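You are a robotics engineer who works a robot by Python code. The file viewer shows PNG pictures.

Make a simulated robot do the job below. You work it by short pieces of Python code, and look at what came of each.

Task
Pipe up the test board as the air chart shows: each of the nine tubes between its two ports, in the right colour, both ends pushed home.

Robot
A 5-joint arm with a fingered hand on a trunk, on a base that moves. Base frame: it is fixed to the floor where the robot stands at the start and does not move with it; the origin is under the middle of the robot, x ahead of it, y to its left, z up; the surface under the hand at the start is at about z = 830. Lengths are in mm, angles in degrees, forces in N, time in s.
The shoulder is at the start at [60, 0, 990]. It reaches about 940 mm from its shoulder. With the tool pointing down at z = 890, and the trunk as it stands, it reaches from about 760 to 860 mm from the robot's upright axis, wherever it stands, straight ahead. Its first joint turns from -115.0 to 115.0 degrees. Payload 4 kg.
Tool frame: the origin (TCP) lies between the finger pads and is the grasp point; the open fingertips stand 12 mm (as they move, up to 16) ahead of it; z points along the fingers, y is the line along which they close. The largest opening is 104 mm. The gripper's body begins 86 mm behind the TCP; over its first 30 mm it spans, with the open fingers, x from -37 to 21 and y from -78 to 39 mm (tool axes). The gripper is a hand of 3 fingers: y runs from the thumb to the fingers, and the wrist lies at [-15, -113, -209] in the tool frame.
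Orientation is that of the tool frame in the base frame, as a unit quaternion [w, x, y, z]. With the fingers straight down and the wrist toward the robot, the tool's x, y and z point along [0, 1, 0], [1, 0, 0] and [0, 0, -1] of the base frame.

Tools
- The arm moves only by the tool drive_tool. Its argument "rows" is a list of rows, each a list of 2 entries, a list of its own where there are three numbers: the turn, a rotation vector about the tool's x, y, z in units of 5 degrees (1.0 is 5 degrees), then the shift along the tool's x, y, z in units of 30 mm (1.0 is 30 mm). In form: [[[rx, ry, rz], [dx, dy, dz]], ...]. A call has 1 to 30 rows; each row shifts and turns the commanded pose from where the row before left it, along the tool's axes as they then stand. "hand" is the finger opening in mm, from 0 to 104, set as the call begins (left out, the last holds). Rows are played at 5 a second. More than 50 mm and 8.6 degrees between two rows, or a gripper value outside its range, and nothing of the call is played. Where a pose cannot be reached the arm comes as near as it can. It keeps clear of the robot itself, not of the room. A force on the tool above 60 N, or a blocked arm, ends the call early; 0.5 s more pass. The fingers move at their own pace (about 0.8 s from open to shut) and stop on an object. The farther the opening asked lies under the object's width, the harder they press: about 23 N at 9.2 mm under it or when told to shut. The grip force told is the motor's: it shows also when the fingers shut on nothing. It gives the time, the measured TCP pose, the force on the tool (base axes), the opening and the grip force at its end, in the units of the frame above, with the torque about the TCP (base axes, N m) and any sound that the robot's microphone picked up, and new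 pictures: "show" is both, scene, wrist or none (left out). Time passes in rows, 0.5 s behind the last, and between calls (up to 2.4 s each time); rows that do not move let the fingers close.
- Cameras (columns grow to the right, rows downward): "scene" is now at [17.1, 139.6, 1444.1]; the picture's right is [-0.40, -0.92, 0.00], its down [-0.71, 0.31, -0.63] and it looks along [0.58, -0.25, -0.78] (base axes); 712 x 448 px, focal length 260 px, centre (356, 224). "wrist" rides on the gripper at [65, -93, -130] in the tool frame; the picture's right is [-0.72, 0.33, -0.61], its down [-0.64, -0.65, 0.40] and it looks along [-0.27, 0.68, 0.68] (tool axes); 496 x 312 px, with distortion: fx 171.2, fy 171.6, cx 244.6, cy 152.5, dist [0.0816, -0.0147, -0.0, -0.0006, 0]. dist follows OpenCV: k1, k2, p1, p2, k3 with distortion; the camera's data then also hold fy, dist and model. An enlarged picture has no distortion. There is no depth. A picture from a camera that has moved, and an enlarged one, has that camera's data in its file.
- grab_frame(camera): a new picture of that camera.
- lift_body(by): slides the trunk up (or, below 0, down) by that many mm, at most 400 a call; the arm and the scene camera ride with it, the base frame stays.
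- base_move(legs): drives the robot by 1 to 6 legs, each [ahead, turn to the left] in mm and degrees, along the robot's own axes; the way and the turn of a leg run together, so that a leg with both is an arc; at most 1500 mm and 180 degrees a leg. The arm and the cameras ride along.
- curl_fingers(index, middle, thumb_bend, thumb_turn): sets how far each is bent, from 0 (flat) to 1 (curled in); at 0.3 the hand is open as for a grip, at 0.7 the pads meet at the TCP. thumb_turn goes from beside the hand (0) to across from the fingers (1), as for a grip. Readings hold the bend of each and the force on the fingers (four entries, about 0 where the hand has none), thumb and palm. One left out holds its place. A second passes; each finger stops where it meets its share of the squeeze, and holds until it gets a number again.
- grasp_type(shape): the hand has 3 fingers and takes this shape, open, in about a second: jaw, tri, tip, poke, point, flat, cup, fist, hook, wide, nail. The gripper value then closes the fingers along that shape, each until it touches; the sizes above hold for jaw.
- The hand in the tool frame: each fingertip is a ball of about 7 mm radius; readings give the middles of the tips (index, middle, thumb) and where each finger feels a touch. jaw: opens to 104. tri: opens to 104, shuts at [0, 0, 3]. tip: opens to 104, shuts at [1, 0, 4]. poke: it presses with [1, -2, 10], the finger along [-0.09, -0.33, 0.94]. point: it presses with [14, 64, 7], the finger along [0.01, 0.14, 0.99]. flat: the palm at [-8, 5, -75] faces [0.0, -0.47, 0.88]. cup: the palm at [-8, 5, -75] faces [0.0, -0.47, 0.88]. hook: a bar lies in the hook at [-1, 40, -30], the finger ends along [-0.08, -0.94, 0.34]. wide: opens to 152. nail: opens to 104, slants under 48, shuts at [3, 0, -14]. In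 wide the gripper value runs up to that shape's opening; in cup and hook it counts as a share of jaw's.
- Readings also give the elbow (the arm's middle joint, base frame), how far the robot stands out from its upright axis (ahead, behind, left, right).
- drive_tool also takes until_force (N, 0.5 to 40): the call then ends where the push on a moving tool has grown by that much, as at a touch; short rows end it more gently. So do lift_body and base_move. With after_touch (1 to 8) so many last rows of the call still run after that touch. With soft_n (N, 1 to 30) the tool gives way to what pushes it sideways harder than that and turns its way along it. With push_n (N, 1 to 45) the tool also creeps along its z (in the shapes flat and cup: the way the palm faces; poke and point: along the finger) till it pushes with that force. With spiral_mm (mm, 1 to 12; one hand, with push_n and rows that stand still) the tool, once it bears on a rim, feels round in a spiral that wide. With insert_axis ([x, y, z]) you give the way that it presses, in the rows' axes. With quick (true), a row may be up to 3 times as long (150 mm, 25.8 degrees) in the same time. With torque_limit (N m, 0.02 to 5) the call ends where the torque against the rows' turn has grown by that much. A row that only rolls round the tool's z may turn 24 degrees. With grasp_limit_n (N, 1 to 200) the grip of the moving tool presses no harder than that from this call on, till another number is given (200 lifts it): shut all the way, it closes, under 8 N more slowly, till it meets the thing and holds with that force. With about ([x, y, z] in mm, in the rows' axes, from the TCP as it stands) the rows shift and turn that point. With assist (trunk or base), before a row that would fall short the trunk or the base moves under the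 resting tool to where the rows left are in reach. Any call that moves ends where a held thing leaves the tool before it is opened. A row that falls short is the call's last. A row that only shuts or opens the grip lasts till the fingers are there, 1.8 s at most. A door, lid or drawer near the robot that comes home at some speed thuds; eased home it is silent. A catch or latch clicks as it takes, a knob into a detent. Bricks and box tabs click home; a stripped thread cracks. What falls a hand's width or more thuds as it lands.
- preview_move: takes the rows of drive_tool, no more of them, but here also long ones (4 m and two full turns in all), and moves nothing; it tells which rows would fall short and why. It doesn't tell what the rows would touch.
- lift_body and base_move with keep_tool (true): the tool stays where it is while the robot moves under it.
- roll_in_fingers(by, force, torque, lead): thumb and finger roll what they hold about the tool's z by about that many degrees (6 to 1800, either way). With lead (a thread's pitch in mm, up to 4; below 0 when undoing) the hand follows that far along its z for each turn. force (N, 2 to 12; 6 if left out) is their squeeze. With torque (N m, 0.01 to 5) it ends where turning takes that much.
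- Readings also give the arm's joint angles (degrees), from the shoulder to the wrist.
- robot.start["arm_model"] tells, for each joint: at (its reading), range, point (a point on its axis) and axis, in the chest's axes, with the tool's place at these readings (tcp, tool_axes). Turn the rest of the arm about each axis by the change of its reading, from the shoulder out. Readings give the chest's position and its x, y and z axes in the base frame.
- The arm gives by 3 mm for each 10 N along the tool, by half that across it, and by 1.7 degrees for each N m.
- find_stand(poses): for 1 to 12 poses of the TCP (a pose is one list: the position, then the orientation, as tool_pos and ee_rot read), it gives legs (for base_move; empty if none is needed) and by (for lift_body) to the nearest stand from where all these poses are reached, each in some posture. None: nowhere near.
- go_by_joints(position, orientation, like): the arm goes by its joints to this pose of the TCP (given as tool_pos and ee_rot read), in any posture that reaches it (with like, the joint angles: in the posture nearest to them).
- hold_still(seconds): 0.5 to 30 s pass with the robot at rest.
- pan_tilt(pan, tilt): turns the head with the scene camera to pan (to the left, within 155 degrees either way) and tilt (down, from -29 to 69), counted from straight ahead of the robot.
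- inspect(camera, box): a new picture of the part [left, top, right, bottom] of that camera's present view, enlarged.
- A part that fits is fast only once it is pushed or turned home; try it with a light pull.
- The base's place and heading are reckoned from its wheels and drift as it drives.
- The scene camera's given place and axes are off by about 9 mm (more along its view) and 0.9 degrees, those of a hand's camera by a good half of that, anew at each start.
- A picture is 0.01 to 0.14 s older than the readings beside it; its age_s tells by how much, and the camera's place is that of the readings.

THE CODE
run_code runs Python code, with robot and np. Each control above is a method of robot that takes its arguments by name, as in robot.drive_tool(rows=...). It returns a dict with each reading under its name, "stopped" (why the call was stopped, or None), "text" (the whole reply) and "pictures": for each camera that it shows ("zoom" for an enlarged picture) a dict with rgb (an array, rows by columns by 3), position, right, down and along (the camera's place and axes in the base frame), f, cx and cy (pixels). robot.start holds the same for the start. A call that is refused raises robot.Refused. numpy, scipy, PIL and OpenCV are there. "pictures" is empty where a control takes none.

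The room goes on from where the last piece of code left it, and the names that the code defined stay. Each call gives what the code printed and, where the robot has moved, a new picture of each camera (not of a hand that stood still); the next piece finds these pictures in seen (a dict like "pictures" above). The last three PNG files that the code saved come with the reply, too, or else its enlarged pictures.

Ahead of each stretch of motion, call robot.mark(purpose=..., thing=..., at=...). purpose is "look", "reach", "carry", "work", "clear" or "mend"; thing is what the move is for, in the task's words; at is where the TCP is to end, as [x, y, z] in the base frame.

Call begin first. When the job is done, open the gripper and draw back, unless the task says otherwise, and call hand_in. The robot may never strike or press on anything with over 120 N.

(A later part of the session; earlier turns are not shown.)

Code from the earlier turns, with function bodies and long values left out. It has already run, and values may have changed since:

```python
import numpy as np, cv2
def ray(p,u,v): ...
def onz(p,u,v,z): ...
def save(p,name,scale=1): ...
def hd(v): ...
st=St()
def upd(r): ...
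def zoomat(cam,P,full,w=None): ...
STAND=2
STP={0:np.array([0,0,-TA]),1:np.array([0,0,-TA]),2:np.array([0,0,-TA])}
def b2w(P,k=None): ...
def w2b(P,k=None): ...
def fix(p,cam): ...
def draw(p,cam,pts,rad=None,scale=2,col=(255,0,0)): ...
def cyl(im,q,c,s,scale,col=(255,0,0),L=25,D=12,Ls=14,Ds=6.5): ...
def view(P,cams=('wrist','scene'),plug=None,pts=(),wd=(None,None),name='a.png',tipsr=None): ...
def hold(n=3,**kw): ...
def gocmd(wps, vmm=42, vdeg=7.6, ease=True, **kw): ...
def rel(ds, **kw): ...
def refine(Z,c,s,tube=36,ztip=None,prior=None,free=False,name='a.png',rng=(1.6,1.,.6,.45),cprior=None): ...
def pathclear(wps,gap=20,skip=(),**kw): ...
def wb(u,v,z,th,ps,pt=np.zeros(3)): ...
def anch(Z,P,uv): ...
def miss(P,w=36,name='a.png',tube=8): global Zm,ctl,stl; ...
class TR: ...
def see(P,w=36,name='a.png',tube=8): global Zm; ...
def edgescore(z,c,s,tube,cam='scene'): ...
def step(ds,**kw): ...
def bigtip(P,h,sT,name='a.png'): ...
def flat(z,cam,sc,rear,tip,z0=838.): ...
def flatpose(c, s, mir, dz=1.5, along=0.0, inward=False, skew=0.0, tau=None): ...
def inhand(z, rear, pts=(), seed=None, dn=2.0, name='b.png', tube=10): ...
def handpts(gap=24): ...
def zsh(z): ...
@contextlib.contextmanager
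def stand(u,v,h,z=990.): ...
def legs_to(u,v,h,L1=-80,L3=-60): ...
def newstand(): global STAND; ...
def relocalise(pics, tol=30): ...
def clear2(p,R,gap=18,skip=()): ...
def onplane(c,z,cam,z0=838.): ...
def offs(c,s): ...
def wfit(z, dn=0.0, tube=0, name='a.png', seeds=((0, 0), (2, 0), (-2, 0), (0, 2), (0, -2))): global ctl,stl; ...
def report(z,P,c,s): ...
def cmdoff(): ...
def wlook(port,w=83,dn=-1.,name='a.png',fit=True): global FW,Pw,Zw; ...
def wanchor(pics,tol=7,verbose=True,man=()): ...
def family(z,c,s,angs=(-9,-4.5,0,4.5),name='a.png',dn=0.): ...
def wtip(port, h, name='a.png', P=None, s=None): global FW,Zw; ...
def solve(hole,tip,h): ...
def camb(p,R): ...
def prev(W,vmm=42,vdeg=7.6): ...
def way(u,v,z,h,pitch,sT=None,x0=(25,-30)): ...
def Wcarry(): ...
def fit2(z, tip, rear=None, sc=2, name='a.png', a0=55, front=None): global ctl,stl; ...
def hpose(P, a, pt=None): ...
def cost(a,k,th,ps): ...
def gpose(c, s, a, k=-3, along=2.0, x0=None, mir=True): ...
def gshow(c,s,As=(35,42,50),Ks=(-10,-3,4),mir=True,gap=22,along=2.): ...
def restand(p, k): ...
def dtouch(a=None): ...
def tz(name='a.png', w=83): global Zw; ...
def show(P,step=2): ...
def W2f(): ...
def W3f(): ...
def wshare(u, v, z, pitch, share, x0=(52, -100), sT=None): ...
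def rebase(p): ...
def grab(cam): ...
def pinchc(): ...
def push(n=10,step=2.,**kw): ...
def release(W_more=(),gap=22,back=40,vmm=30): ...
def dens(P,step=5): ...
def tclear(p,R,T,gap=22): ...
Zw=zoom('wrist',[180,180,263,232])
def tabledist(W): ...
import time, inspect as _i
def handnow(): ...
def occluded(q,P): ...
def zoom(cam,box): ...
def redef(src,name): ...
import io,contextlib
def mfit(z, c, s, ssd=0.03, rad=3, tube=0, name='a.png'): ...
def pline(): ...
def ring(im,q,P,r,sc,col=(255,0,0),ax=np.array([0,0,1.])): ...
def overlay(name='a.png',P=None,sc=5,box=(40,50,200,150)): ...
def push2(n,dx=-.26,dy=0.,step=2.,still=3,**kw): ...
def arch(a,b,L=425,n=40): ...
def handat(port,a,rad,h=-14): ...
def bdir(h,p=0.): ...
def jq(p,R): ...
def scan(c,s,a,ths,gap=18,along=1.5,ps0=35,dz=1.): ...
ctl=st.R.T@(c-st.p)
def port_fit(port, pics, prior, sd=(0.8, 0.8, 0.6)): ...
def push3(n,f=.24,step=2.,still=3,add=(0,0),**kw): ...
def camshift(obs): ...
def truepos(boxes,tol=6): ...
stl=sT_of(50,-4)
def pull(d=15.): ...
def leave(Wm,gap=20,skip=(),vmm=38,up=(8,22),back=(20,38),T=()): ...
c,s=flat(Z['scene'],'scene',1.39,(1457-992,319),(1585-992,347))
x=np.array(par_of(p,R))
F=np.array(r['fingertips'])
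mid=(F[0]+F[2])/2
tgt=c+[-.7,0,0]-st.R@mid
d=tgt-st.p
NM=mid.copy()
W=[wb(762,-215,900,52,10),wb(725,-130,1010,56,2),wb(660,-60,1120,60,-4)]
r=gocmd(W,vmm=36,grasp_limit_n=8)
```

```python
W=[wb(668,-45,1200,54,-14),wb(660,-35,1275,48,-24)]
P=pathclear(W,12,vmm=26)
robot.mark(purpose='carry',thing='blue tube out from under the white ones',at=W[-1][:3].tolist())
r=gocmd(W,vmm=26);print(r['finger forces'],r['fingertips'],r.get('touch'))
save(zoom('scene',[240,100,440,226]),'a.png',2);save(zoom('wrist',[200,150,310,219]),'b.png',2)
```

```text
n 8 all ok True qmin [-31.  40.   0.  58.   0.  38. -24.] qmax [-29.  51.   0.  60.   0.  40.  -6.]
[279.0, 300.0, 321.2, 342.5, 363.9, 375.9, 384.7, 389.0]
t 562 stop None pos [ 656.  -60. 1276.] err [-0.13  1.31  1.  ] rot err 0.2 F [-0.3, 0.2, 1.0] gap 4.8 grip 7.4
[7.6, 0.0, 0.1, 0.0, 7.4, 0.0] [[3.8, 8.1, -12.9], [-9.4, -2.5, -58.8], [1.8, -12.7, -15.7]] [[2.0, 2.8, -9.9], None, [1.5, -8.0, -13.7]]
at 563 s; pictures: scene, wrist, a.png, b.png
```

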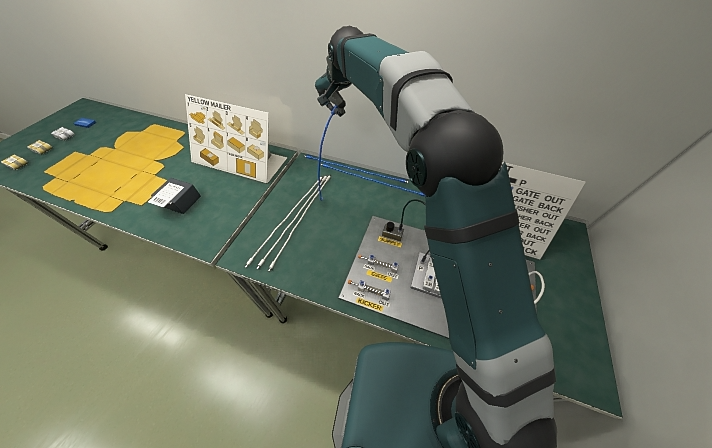

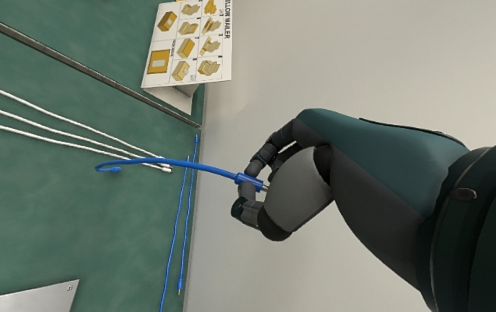

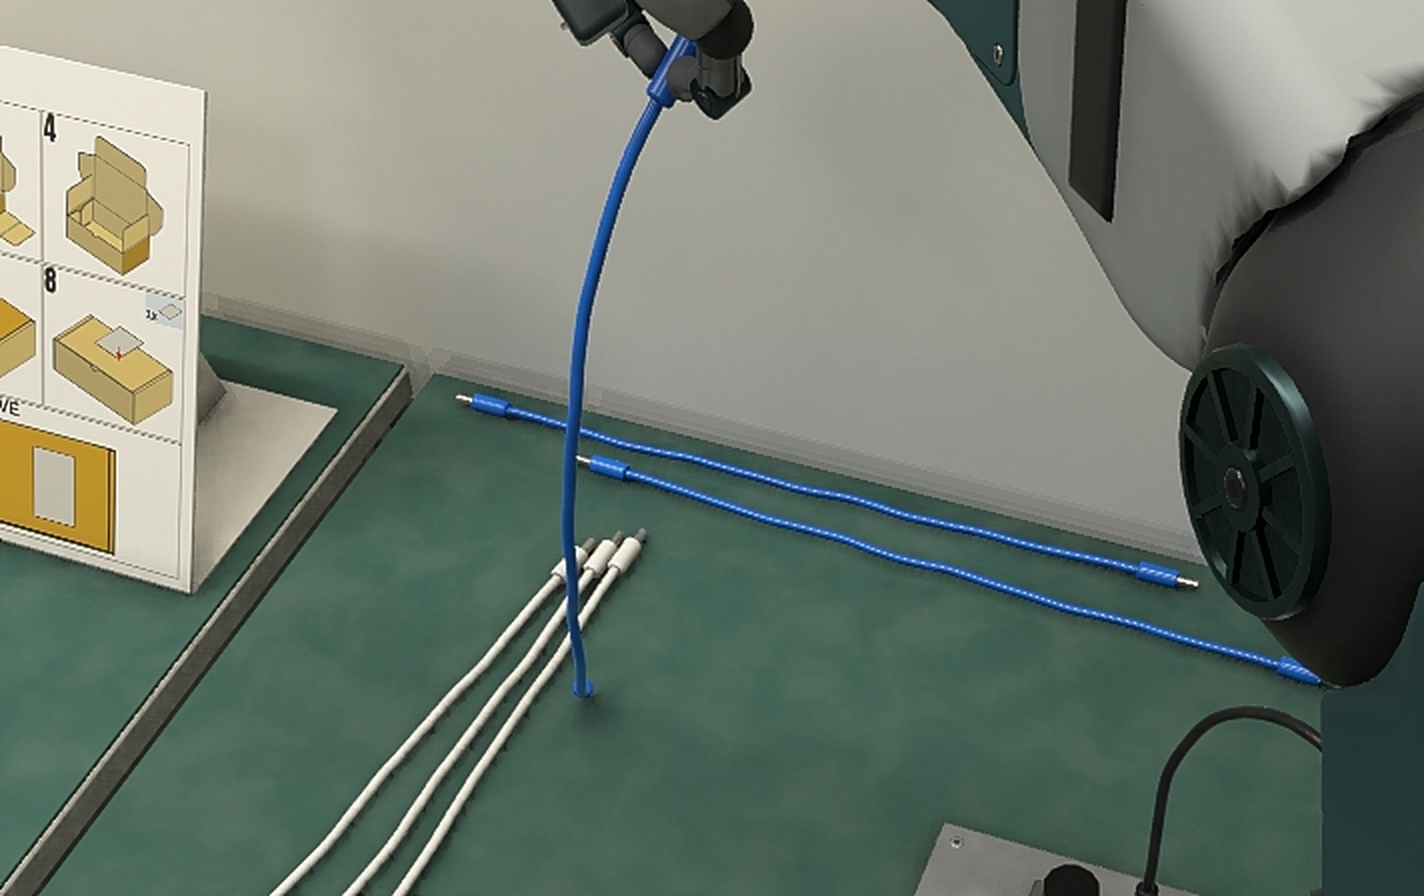

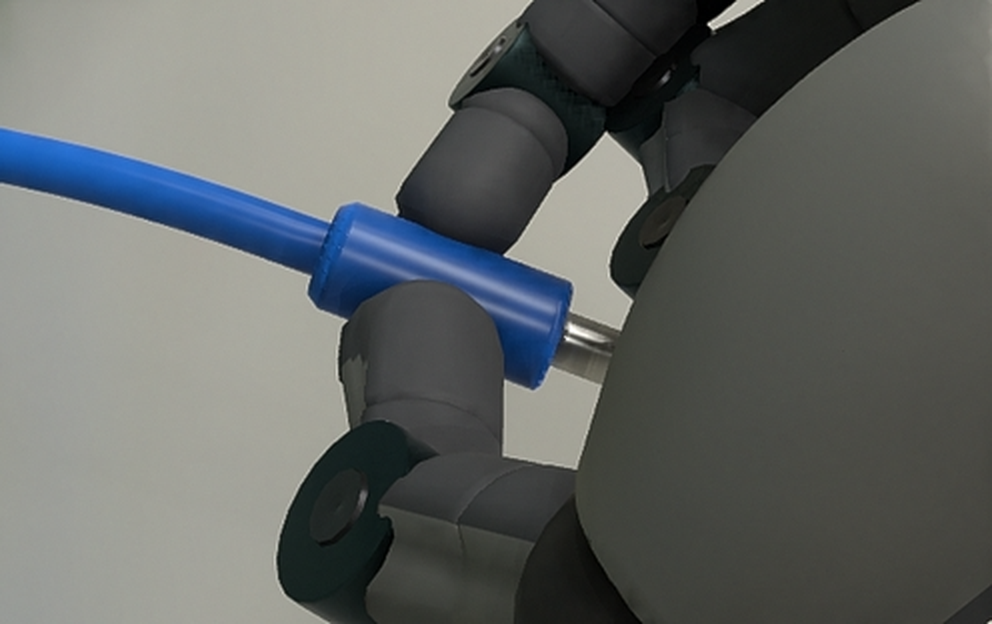

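```python
W=[wb(560,-70,1140,66,20,NM),wb(420,-90,990,82,70,NM),wb(270,-102,890,92,108,NM),wb(165,-108,845,98,122,NM)]
P=pathclear(W,12,vmm=36,vdeg=6.5)
tT=np.array([np.cos(np.radians(25)),0,np.sin(np.radians(25))])
for p_,R_ in P[::3]+P[-1:]: t=R_@tT;print(b2w(p_+R_@NM).round(),jq(p_,R_),'tube hd %.0f pitch %.0f'%(hd(t)+STP[STAND][2],np.degrees(np.arcsin(t[2]))))
```

```text
n 24 all ok True qmin [-70.  38.   0.  61.   0.  17. -21.] qmax [-31.  57.   0. 114.   0.  39. 122.]
[384.2, 375.8, 355.7, 336.2, 317.7, 300.8, 285.9, 269.6, 251.0, 228.2, 204.5, 182.0, 160.7, 139.4, 121.0, 97.8, 75.5, 55.1, 41.5, 24.8, 18.9, 29.7, 47.8, 56.2]
[ 647.  -37. 1277.] (True, [-31, 40, 61, 39, -21]) tube hd 145 pitch -38
[ 612.  -54. 1216.] (True, [-31, 39, 71, 38, -3]) tube hd 134 pitch -27
[ 571.  -68. 1155.] (True, [-32, 38, 81, 35, 15]) tube hd 122 pitch -18
[ 522.  -77. 1093.] (True, [-34, 39, 90, 33, 35]) tube hd 108 pitch -13
[ 464.  -85. 1030.] (True, [-37, 41, 98, 29, 56]) tube hd 92 pitch -12
[386. -93. 963.] (True, [-43, 44, 107, 24, 80]) tube hd 76 pitch -15
[ 297. -100.  905.] (True, [-52, 49, 112, 19, 103]) tube hd 64 pitch -20
[ 201. -106.  859.] (True, [-65, 55, 114, 17, 118]) tube hd 60 pitch -26
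[ 165. -108.  845.] (True, [-70, 57, 113, 18, 122]) tube hd 61 pitch -27
at 563 s; pictures: none, as the robot has not moved
```

```python
W=[wb(570,-65,1130,66,28,NM),wb(430,-88,975,82,92,NM),wb(280,-102,885,90,138,NM),wb(162,-108,845,92,156,NM)]
P=pathclear(W,12,vmm=38,vdeg=7.5)
for p_,R_ in P[::4]+P[-1:]: t=R_@tT;print(b2w(p_+R_@NM).round(),jq(p_,R_),'tube hd %.0f pitch %.0f'%(hd(t)+STP[STAND][2],np.degrees(np.arcsin(t[2]))))
robot.mark(purpose='carry',thing='blue tube end over the front edge',at=W[-1][:3].tolist())
r=gocmd(W,vmm=38,vdeg=7.5);print(r['finger forces'],r['fingertips'],r.get('touch'))
save(zoom('scene',[200,160,440,311]),'a.png',2);save(zoom('wrist',[200,150,310,219]),'b.png',2)
```

```text
n 25 all ok True qmin [-73.  40.   0.  60.   0.   8. -20.] qmax [-31.  56.   0. 118.   0.  39. 156.]
[384.3, 374.4, 353.8, 334.1, 315.5, 298.6, 283.7, 265.3, 245.0, 225.1, 205.4, 185.8, 164.1, 142.9, 123.3, 102.4, 88.2, 62.4, 40.1, 33.3, 17.8, 21.2, 46.9, 70.9, 82.0]
[ 648.  -36. 1276.] (True, [-31, 40, 60, 39, -20]) tube hd 145 pitch -38
[ 606.  -55. 1189.] (True, [-31, 40, 73, 37, 7]) tube hd 126 pitch -21
[ 554.  -68. 1107.] (True, [-32, 41, 85, 33, 36]) tube hd 105 pitch -11
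[ 490.  -80. 1030.] (True, [-36, 42, 96, 28, 68]) tube hd 80 pitch -9
[400. -91. 952.] (True, [-43, 46, 107, 22, 103]) tube hd 54 pitch -14
[ 271. -103.  881.] (True, [-57, 52, 115, 13, 140]) tube hd 32 pitch -20
[ 162. -108.  845.] (True, [-73, 56, 118, 8, 156]) tube hd 30 pitch -21
[ 162. -108.  845.] (True, [-73, 56, 118, 8, 156]) tube hd 30 pitch -21
t 569 stop None pos [150.8 -87.6 832.9] err [0.77 1.34 0.98] rot err 0.4 F [-0.3, -1.1, -0.7] gap 4.9 grip 7.8
[8.9, 0.0, 0.0, 0.0, 8.8, 0.0] [[4.2, 6.2, -13.6], [-9.4, -2.5, -58.8], [2.4, -13.0, -14.6]] [[1.5, 2.9, -11.0], None, [2.5, -8.1, -12.5]]
at 569 s; pictures: scene, wrist, a.png, b.png
```

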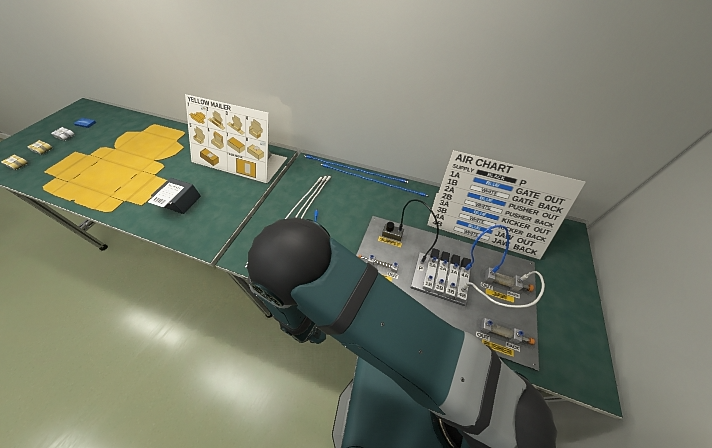

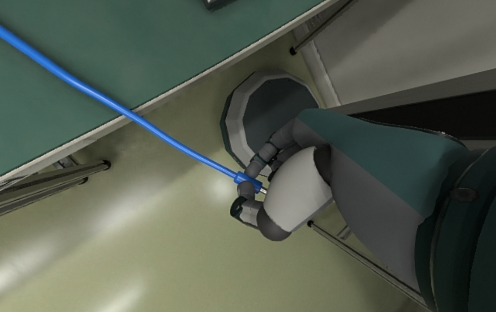

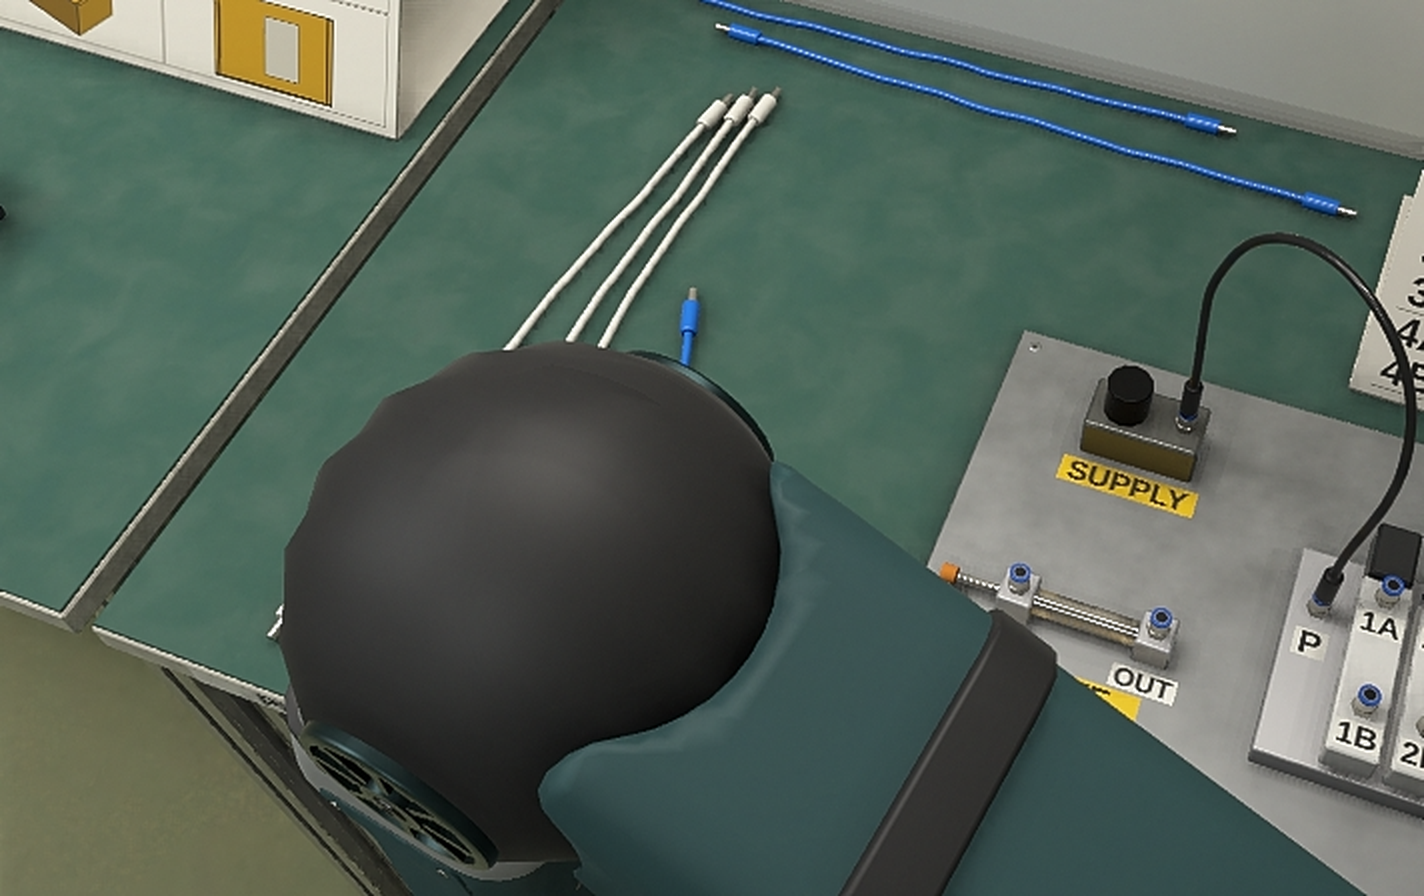

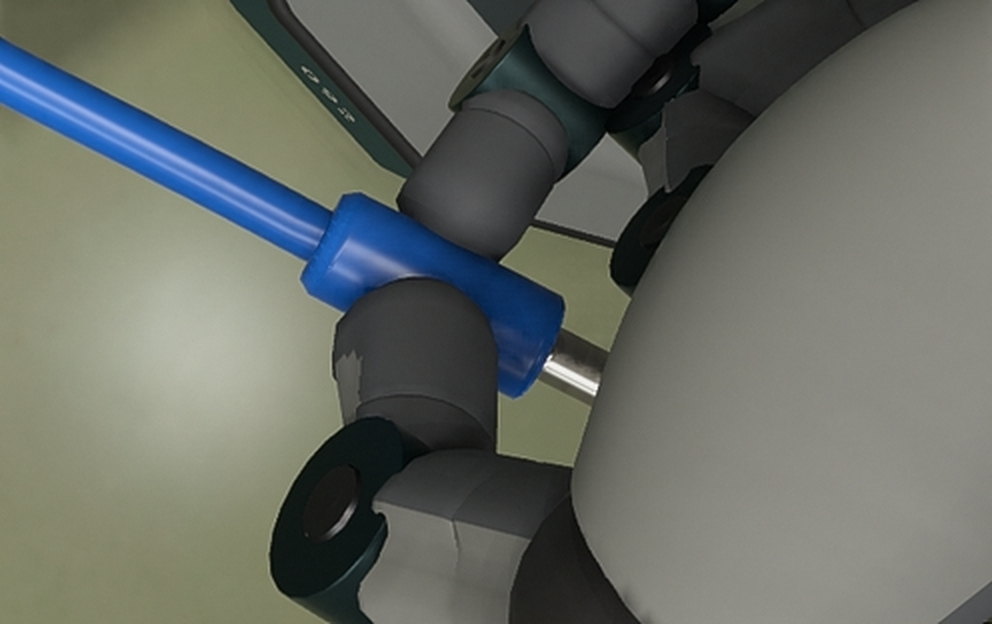

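```python
ce=w2b(np.array([180,-102,790.]))
for pt in (-30,-45,-60):
    for a in (38,48):
        for p,R,x in gpose(ce,bdir(200,pt),a,-4,1.,x0=(70,-40)): print(pt,a,x.round(),jq(p,R),clear2(p,R,18),'z hd %.0f pitch %.0f'%(hd(R[:,2])+STP[STAND][2],np.degrees(np.arcsin(R[2,2]))))
print('now z',hd(st.R[:,2])+STP[STAND][2],'y',hd(st.R[:,1])+STP[STAND][2],st.R[2])
W=[wb(170,-105,812,92,156,NM)]
robot.mark(purpose='carry',thing='blue tube end over the front edge',at=W[-1][:3].tolist())
r=gocmd(W,vmm=14)
robot.mark(purpose='clear',thing='blue tube end over the front edge',at=(st.p-st.R[:,2]*45).tolist())
r=hold(2,hand=30)
r=gocmd([np.r_[st.cmd[0]-st.R[:,2]*20+[0,0,-14],92,156],np.r_[st.cmd[0]-st.R[:,2]*50+[0,0,-18],92,150]],vmm=14)
save(zoom('wrist',[90,100,310,238]),'b.png',2);print([l for l in r['text'].split('\n') if 'heard' in l])
```

```text
-30 38 [101.  12.] (True, [-67, 71, 89, 31, 12]) (72.0, 29.7, [-4.0, 13.0, -90.0]) z hd -115 pitch -42
-30 48 [89. -3.] (True, [-68, 66, 100, 13, -3]) (76.5, 51.1, [-12.0, 33.0, -72.0]) z hd -101 pitch -54
-45 38 [75. -3.] (True, [-68, 63, 112, -9, -3]) (74.9, 55.7, [-11.0, 33.0, -64.0]) z hd -99 pitch -68
-45 48 [ 66. -15.] (True, [-69, 63, 118, -25, -15]) (78.3, 70.4, [-10.0, 30.0, -32.0]) z hd -65 pitch -75
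-60 38 [ 57. -18.] (True, [-69, 65, 122, -40, -18]) (78.4, 73.9, [-10.0, 30.0, -32.0]) z hd -28 pitch -79
-60 48 [ 50. -29.] (True, [-70, 68, 125, -53, -29]) (76.5, 77.5, [0.0, -22.0, -13.0]) z hd 11 pitch -72
now z 106.0473938240542 y -75.63087191290087 [-0.01 -0.57 -0.82]
t 570 stop None pos [159.2 -85.8 798.2] err [ 0.84  0.7  -0.72] rot err 0.4 F [-0.6, -0.1, 0.8] gap 5.0 grip 8.0
t 571 None gap 30.7 grip 0.0 [0.0, 0.0, 0.0, 0.0, 0.1, 0.1] [[2.4, 22.2, -12.9], [-8.5, -4.0, -49.0], [2.9, -23.7, -15.3]] None [-0.06, -0.02, -0.07]
t 573 stop None pos [ 164.6 -113.9  821.3] err [ 0.81  0.68 -0.63] rot err 0.3 F [-0.5, -0.4, -0.5] gap 30.1 grip 0.0
[]
at 573 s; pictures: scene, wrist, b.png
```

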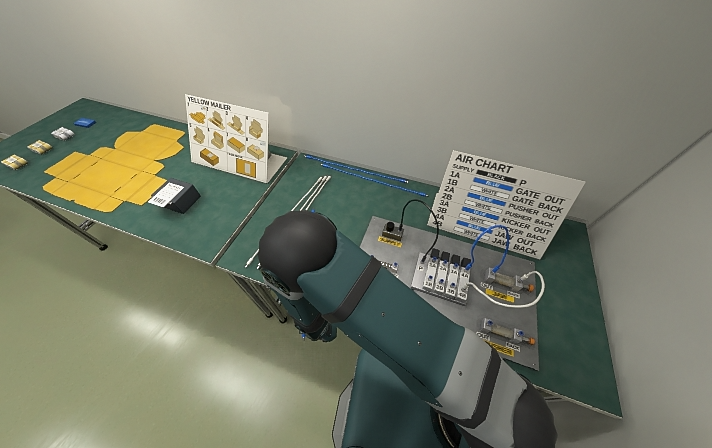

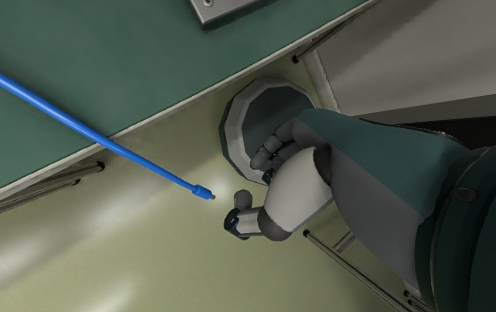

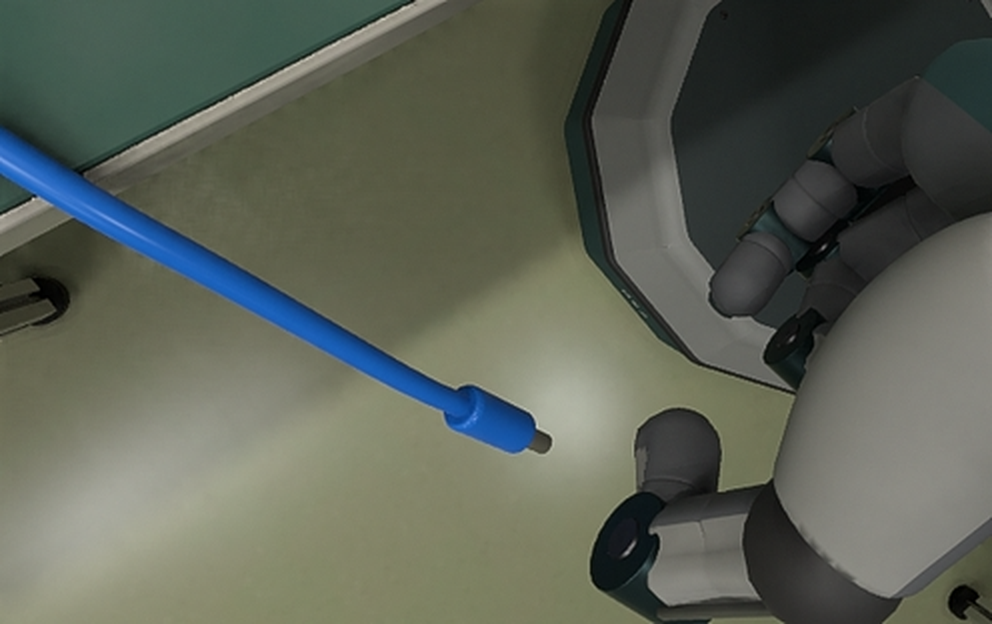

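```python
zw=zoom('wrist',[160,165,243,217]);z0=zoom('wrist',[90,100,310,238]);q=fix(z0,'wrist')
E=onz(q,65/2,182/2,835.);print('edge crossing',b2w(E));nrm=np.cross(bdir(200),[0,0,1.])
def onpl(q,u,v,P,n): o,d=ray(q,u,v);return o+d*((P-o)@n)/(d@n)
o,d=ray(q,492/2,420/2);Wd=np.hypot(*(np.array([472,386])-[445,428]))/2;dist=q['f']*11.9/Wd/(d@q['along']);c=o+d*dist;print('by size',b2w(c),Wd)
for pt in (-35,-50,-65):
    s=(c-E)*[1,1,0];s=s/np.linalg.norm(s)*np.cos(np.radians(pt));s[2]=np.sin(np.radians(pt))
    with contextlib.redirect_stdout(io.StringIO()): c1,s1,kv=refine({'wrist':zw},c,s,tube=30,name='a.png',rng=(2.5,1.6,1.,.6,.45))
    print(b2w(c1),hd(s1)+STP[STAND][2],np.degrees(np.arcsin(s1[2])),edgescore(zw,c1,s1,30,'wrist'))
```

```text
edge crossing [266.22 -57.98 835.  ]
by size [182.86 -87.16 793.56] 24.964975465639856
[176.76 -84.67 773.43] -161.08530124948638 -36.070206858518176 146.86465265088634
[176.78 -84.69 773.49] -161.11371923218107 -36.107196621804384 147.2577799612156
code75:11: RuntimeWarning: invalid value encountered in sqrt
  for sg in (1,-1): P.append(X+r*(sg*n*np.sqrt(1-(r/L)**2)-v*r/L));I.append(X);tag.append(g)
[179.31 -88.84 791.88] -167.29746546051553 -68.67170417162457 37.69534226094401
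at 574 s; pictures: a.png
```

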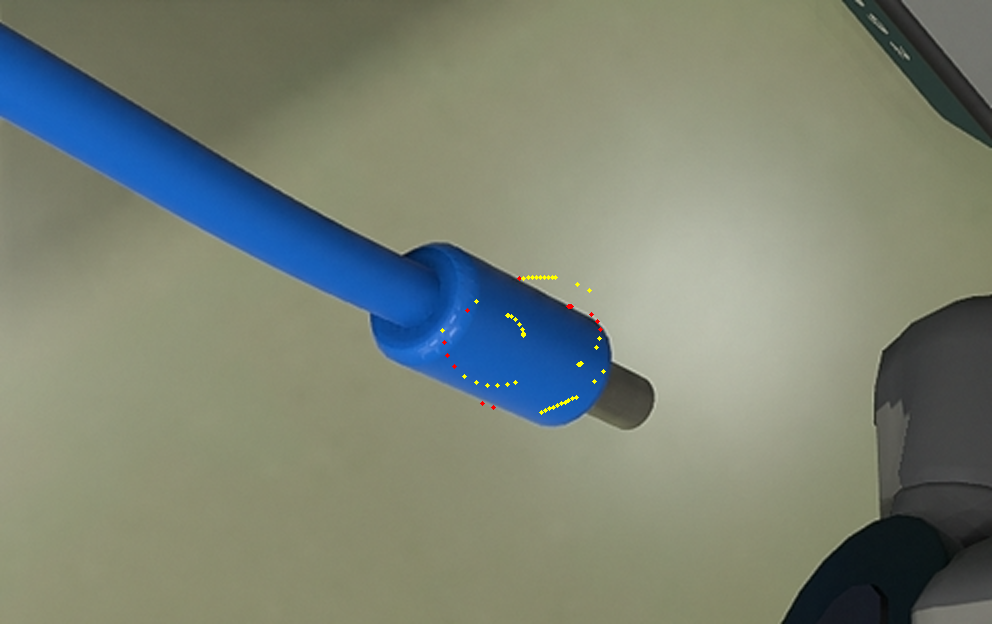

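```python
c,s,kv=refine({'wrist':zw},w2b(np.array([176.8,-84.7,773.5])),bdir(199,-40),tube=30,name=None);ZH=zw;print(b2w(c))
s=bdir(199,-41)
p,R,x=gpose(c,s,42,-4,1.,x0=(70,-10))[0];print(x,jq(p,R),clear2(p,R,18))
robot.mark(purpose='reach',thing='hanging end of the blue tube',at=p.tolist())
cm=st.cmd;r=upd(robot.grasp_type(shape='tip'));st.cmd=cm
W=[wb(168,-110,838,86,80),np.r_[p-R[:,2]*58,x[0]+2,x[1]+14],np.r_[p-R[:,2]*36,x]]
P=pathclear(W,20,vdeg=8);TL=np.array([b2w(c+t*s) for t in np.linspace(-40,27,12)]+[b2w(E)*t+b2w(c-40*s)*(1-t)+[0,0,4*np.sin(np.pi*t)] for t in np.linspace(0,1,10)]);print([tclear(a,b,TL,20)[0] for a,b in P])
r=gocmd(W,vdeg=8,hand=19)
Z=view(c,cams=('wrist',),plug=(c,s),wd=(100,))
```

```text
cost 4 n [65] c [170.51 -73.38 773.5 ] hd -166 pitch -36 sd [0.27 0.1  0.86] [0.2 0.4] 
[176.77 -84.68 773.5 ]
[77.   -2.83] (True, [-69, 66, 106, -5, -3]) (83.5, 58.1, [-12.0, 33.0, -72.0])
n 21 all ok True qmin [-69.  55.   0. 106.   0.  -1.  -3.] qmax [-66.  62.   0. 122.   0.   5. 145.]
[58.2, 52.7, 47.8, 43.7, 40.5, 38.0, 36.2, 35.3, 35.2, 35.6, 36.2, 36.8, 38.0, 39.9, 41.2, 43.1, 45.8, 49.7, 53.8, 57.4, 59.4]
[49, 53, 53, 51, 50, 47, 44, 40, 35, 29, 20, 13, 14, 18, 22, 25, 28, 29, 26, 21, 19]
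t 580 stop None pos [176.2 -53.9 809.8] err [ 0.6   3.15 -0.15] rot err 0.4 F [-0.5, -0.6, -0.2] gap 21.9 grip 0.1
at 580 s; pictures: scene, wrist, a.png
```

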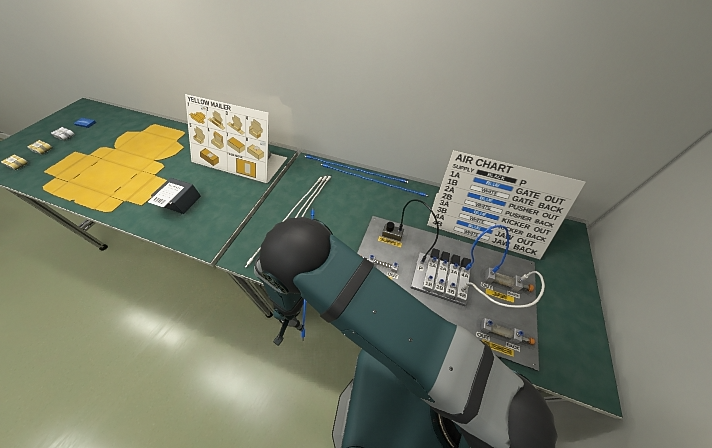

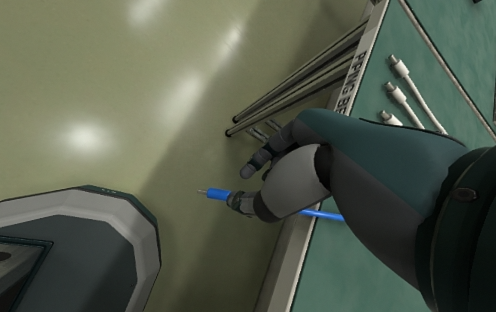

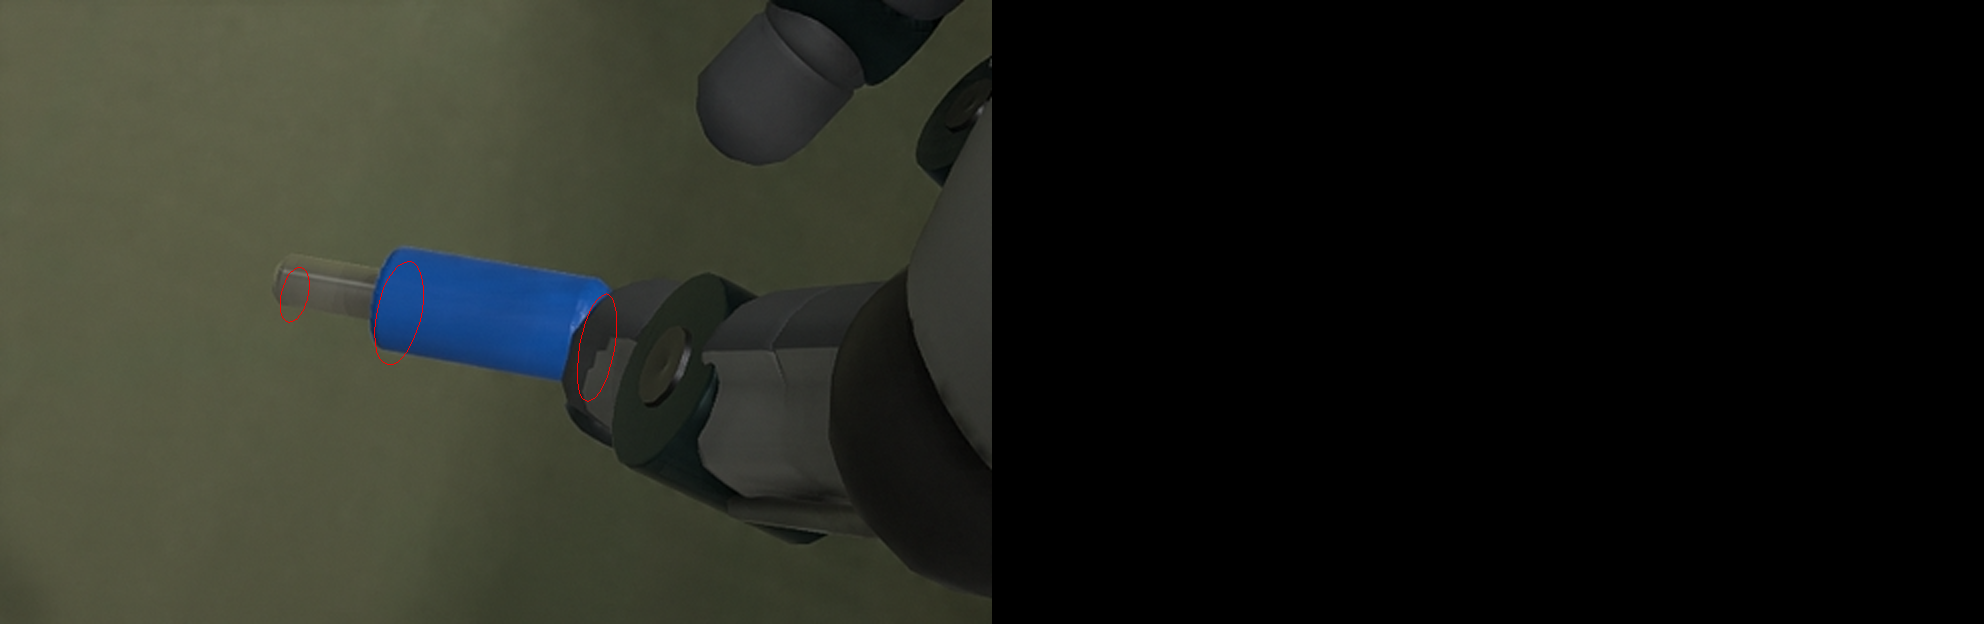

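```python
src=_i.getsource(refine).replace('o.append(x[3:5]/ssd)','o.append(np.tile(x[3:5]/ssd/10,100))').replace("o.append([(s@uprior+.02)/.02])","o.append(np.full(25,(s@uprior+.02)/.04/5))");redef(src,'refine')
c1,s1=mfit(Z['wrist'],c,s,ssd=.05,name=None)
c,s,kv=refine({'wrist':Z['wrist'],'wrist2':ZH},c1,s1,tube=0,name='a.png');print(b2w(c),c-c1)
def topinch(c,s,a,k=-5,along=2.,x0=(70,-10),deep=.8,gap=16,via=12,vmm=16):
    p,R,x=gpose(c,s,a,k,along,x0=x0)[0];n_=np.cross(R[:,1],s);n_*=np.sign(n_@R[:,2]);p=p+deep*n_;print('th,ps',x.round(),jq(p,R),clear2(p,R,gap))
    r=gocmd(([np.r_[p-R[:,2]*via,x]] if via else [])+[np.r_[p,x]],vmm=vmm,vdeg=4,hand=gap);tz('b.png');return mfit(Zw,c,s,ssd=.02,name=None)
robot.mark(purpose='reach',thing='hanging end of the blue tube',at=c.tolist())
c2,s2=topinch(c,s,42);print(c2-c,st.r['finger forces'])
```

```text
cost 2 n [37] c [169.58 -71.92 773.1 ] hd -166 pitch -39 sd [0.31 0.04 0.96] [0.3 1.6] 
score 58
outward 25.3 along 28.2 toward index 0.0 skew -2 a,k [44. -5.]
cost 19 n [37, 30] c [170.92 -72.08 768.51] hd -166 pitch -36 sd [0.11 0.04 0.18] [0.4 0.8] 
[177.08 -83.35 768.51] [ 1.33 -0.16 -4.6 ]
th,ps [85.  2.] (True, [-68, 69, 99, 7, 2]) (83.0, 47.0, [-4.0, 13.0, -90.0])
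t 582 stop None pos [175.7 -69.5 770.4] err [ 1.34  0.57 -1.43] rot err 0.4 F [0.5, -0.9, 0.5] gap 17.9 grip 0.0
cost 2 n [28] c [175.33 -73.9  765.78] hd -166 pitch -37 sd [0.41 0.1  1.17] [0.2 1.1] 
score 43
outward 3.1 along 0.9 toward index -0.2 skew -0 a,k [41. -3.]
[ 4.41 -1.83 -2.72] [0.0, 0.1, 0.0, 0.0, 0.0, 0.0]
at 582 s; pictures: scene, wrist, a.png, b.png
```

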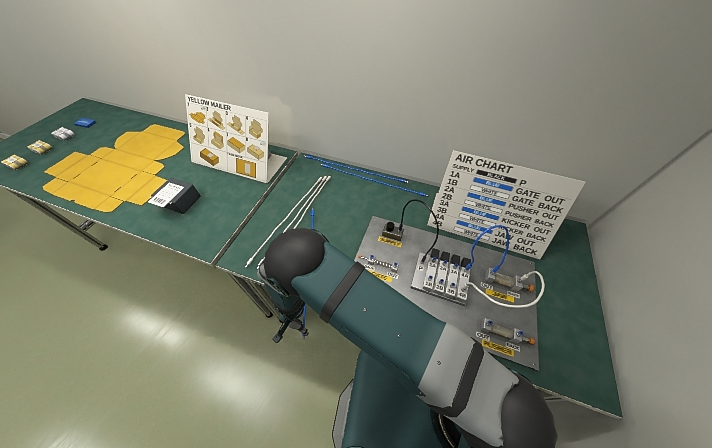

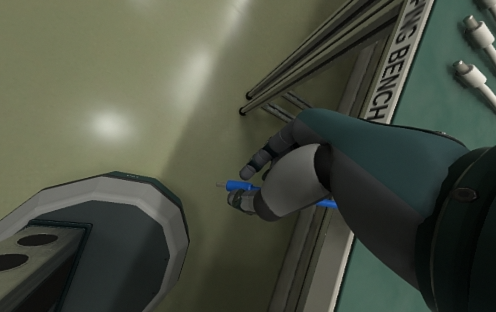

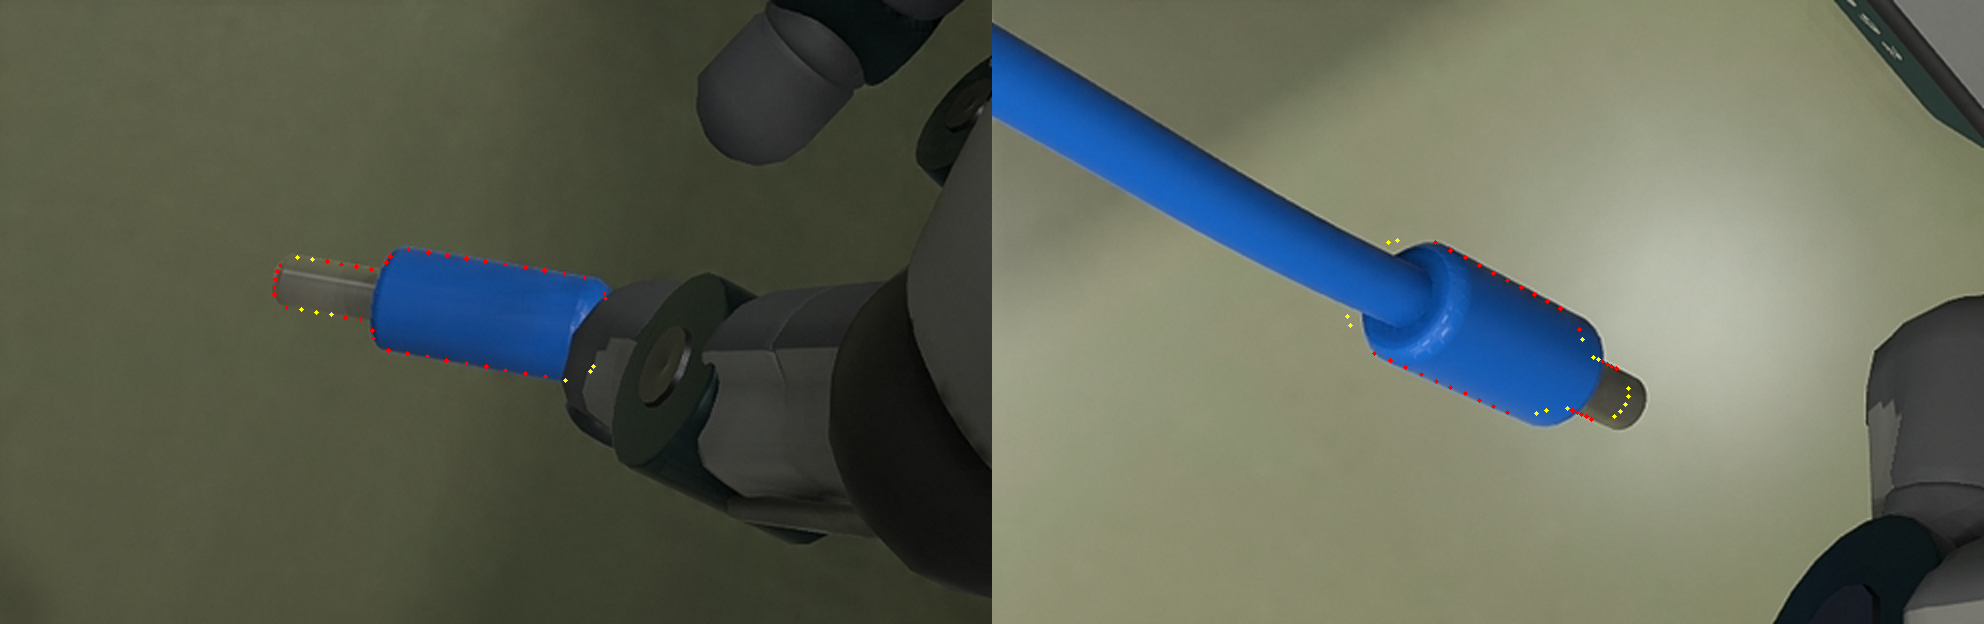

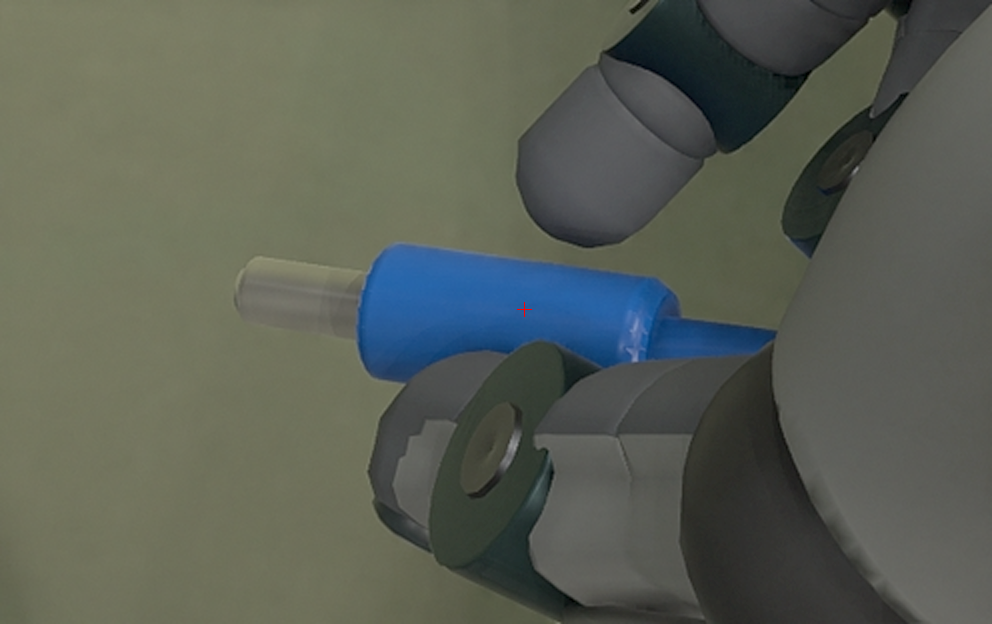

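```python
def centre(c,s,to=-.6,lat=-.4,al=2.):
    with contextlib.redirect_stdout(io.StringIO()): d,n_=offs(c,s)
    e=c-pinchc();u=pline();mv=(d-to)*n_+(e@u-lat)*u+(e@s-al)*s
    r=rel([mv,[0,0,0]]);tz('b.png');return mfit(Zw,c,s,ssd=.02,name=None)
c,s=c2,s2;c2,s2=centre(c,s);print(c2-c)
```

```text
t 583 None pos [180.2 -71.8 770. ] F [-0.3, 0.0, -0.1] None fing [0.0, 0.0, 0.0, 0.0, 0.1, 0.0] []
cost 3 n [35] c [174.16 -73.12 768.73] hd -167 pitch -39 sd [0.31 0.07 0.9 ] [0.2 1. ] 
score 57
outward -3.8 along 2.6 toward index -1.4 skew 1 a,k [41. -2.]
[-1.17  0.78  2.95]
at 583 s; pictures: scene, wrist, b.png
```

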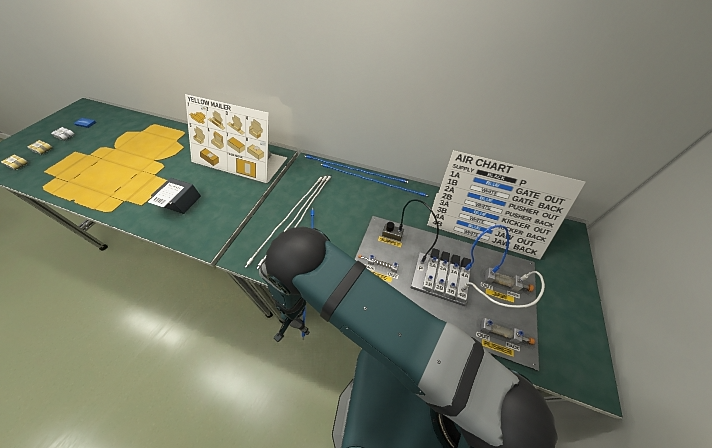

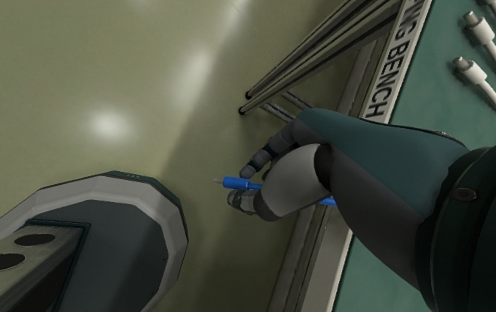

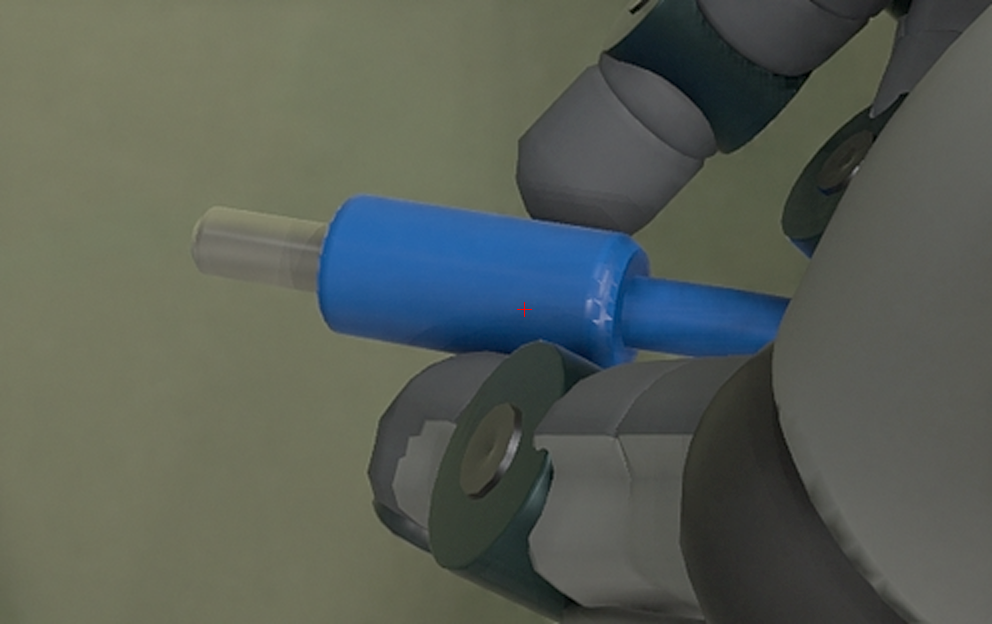

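```python
CS=[]
for i in range(3):
    z=zoom('wrist',[196+3*i,158+i,279+3*i,210+i])
    with contextlib.redirect_stdout(io.StringIO()): a_,b_,_=refine({'wrist':z},c2,s2,tube=14,name=None,ssd=.03)
    CS.append(a_);print(a_)
c2=np.mean(CS,0);offs(c2,s2)
fs=grab('scene');zs=zoomat('scene',c2,fix(fs,'scene'),60);im=draw(zs,'scene',[pinchc()],None,1.39);cyl(im,fix(zs,'scene'),c2,s2,1.39);save(dict(rgb=im),'a.png',1)
```

```text
[173.87 -73.1  769.45]
[173.94 -73.12 769.28]
[173.93 -73.11 769.23]
outward -4.3 along 2.4 toward index -1.8 skew 1 a,k [41. -2.]
at 583 s; pictures: a.png
```

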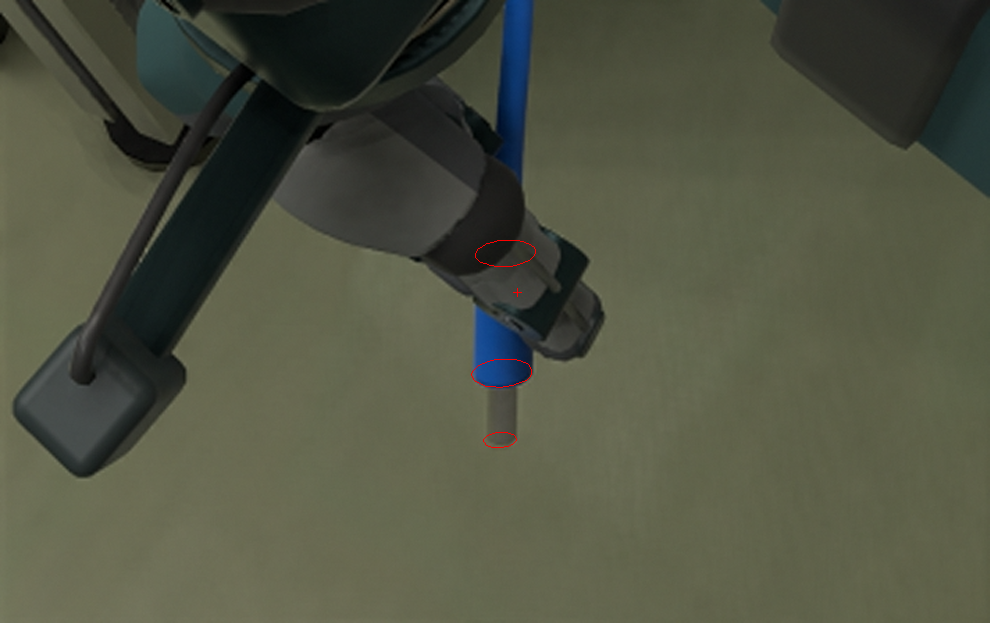

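```python
c,s=c2,s2;c2,s2=centre(c,s,to=-1.,lat=-.7);print(c2-c)
def pinch_if(c,s,lo=-1.9,hi=.2,latmax=2.2):
    global ctl,stl
    with contextlib.redirect_stdout(io.StringIO()): d,n_=offs(c,s)
    if not(lo<=d<=hi and abs((c-pinchc())@pline())<latmax): print('not centred');return False
    ctl=st.R.T@(c-st.p);stl=st.R.T@s;r=hold(4,hand=0,grasp_limit_n=12);print('dtouch',dtouch());tz('b.png');wfit(Zw,name=None);return True
pinch_if(c2,s2)
```

```text
t 583 None pos [176.  -69.9 771.7] F [0.2, 0.2, 0.2] None fing [0.0, 0.0, 0.0, 0.0, 0.1, 0.0] []
cost 2 n [31] c [171.92 -71.63 770.66] hd -168 pitch -39 sd [0.33 0.08 0.97] [0.2 1. ] 
score 53
outward -2.6 along 1.0 toward index -1.3 skew 2 a,k [41. -1.]
[-1.99  1.48  1.34]
not centred
at 583 s; pictures: scene, wrist, b.png
```

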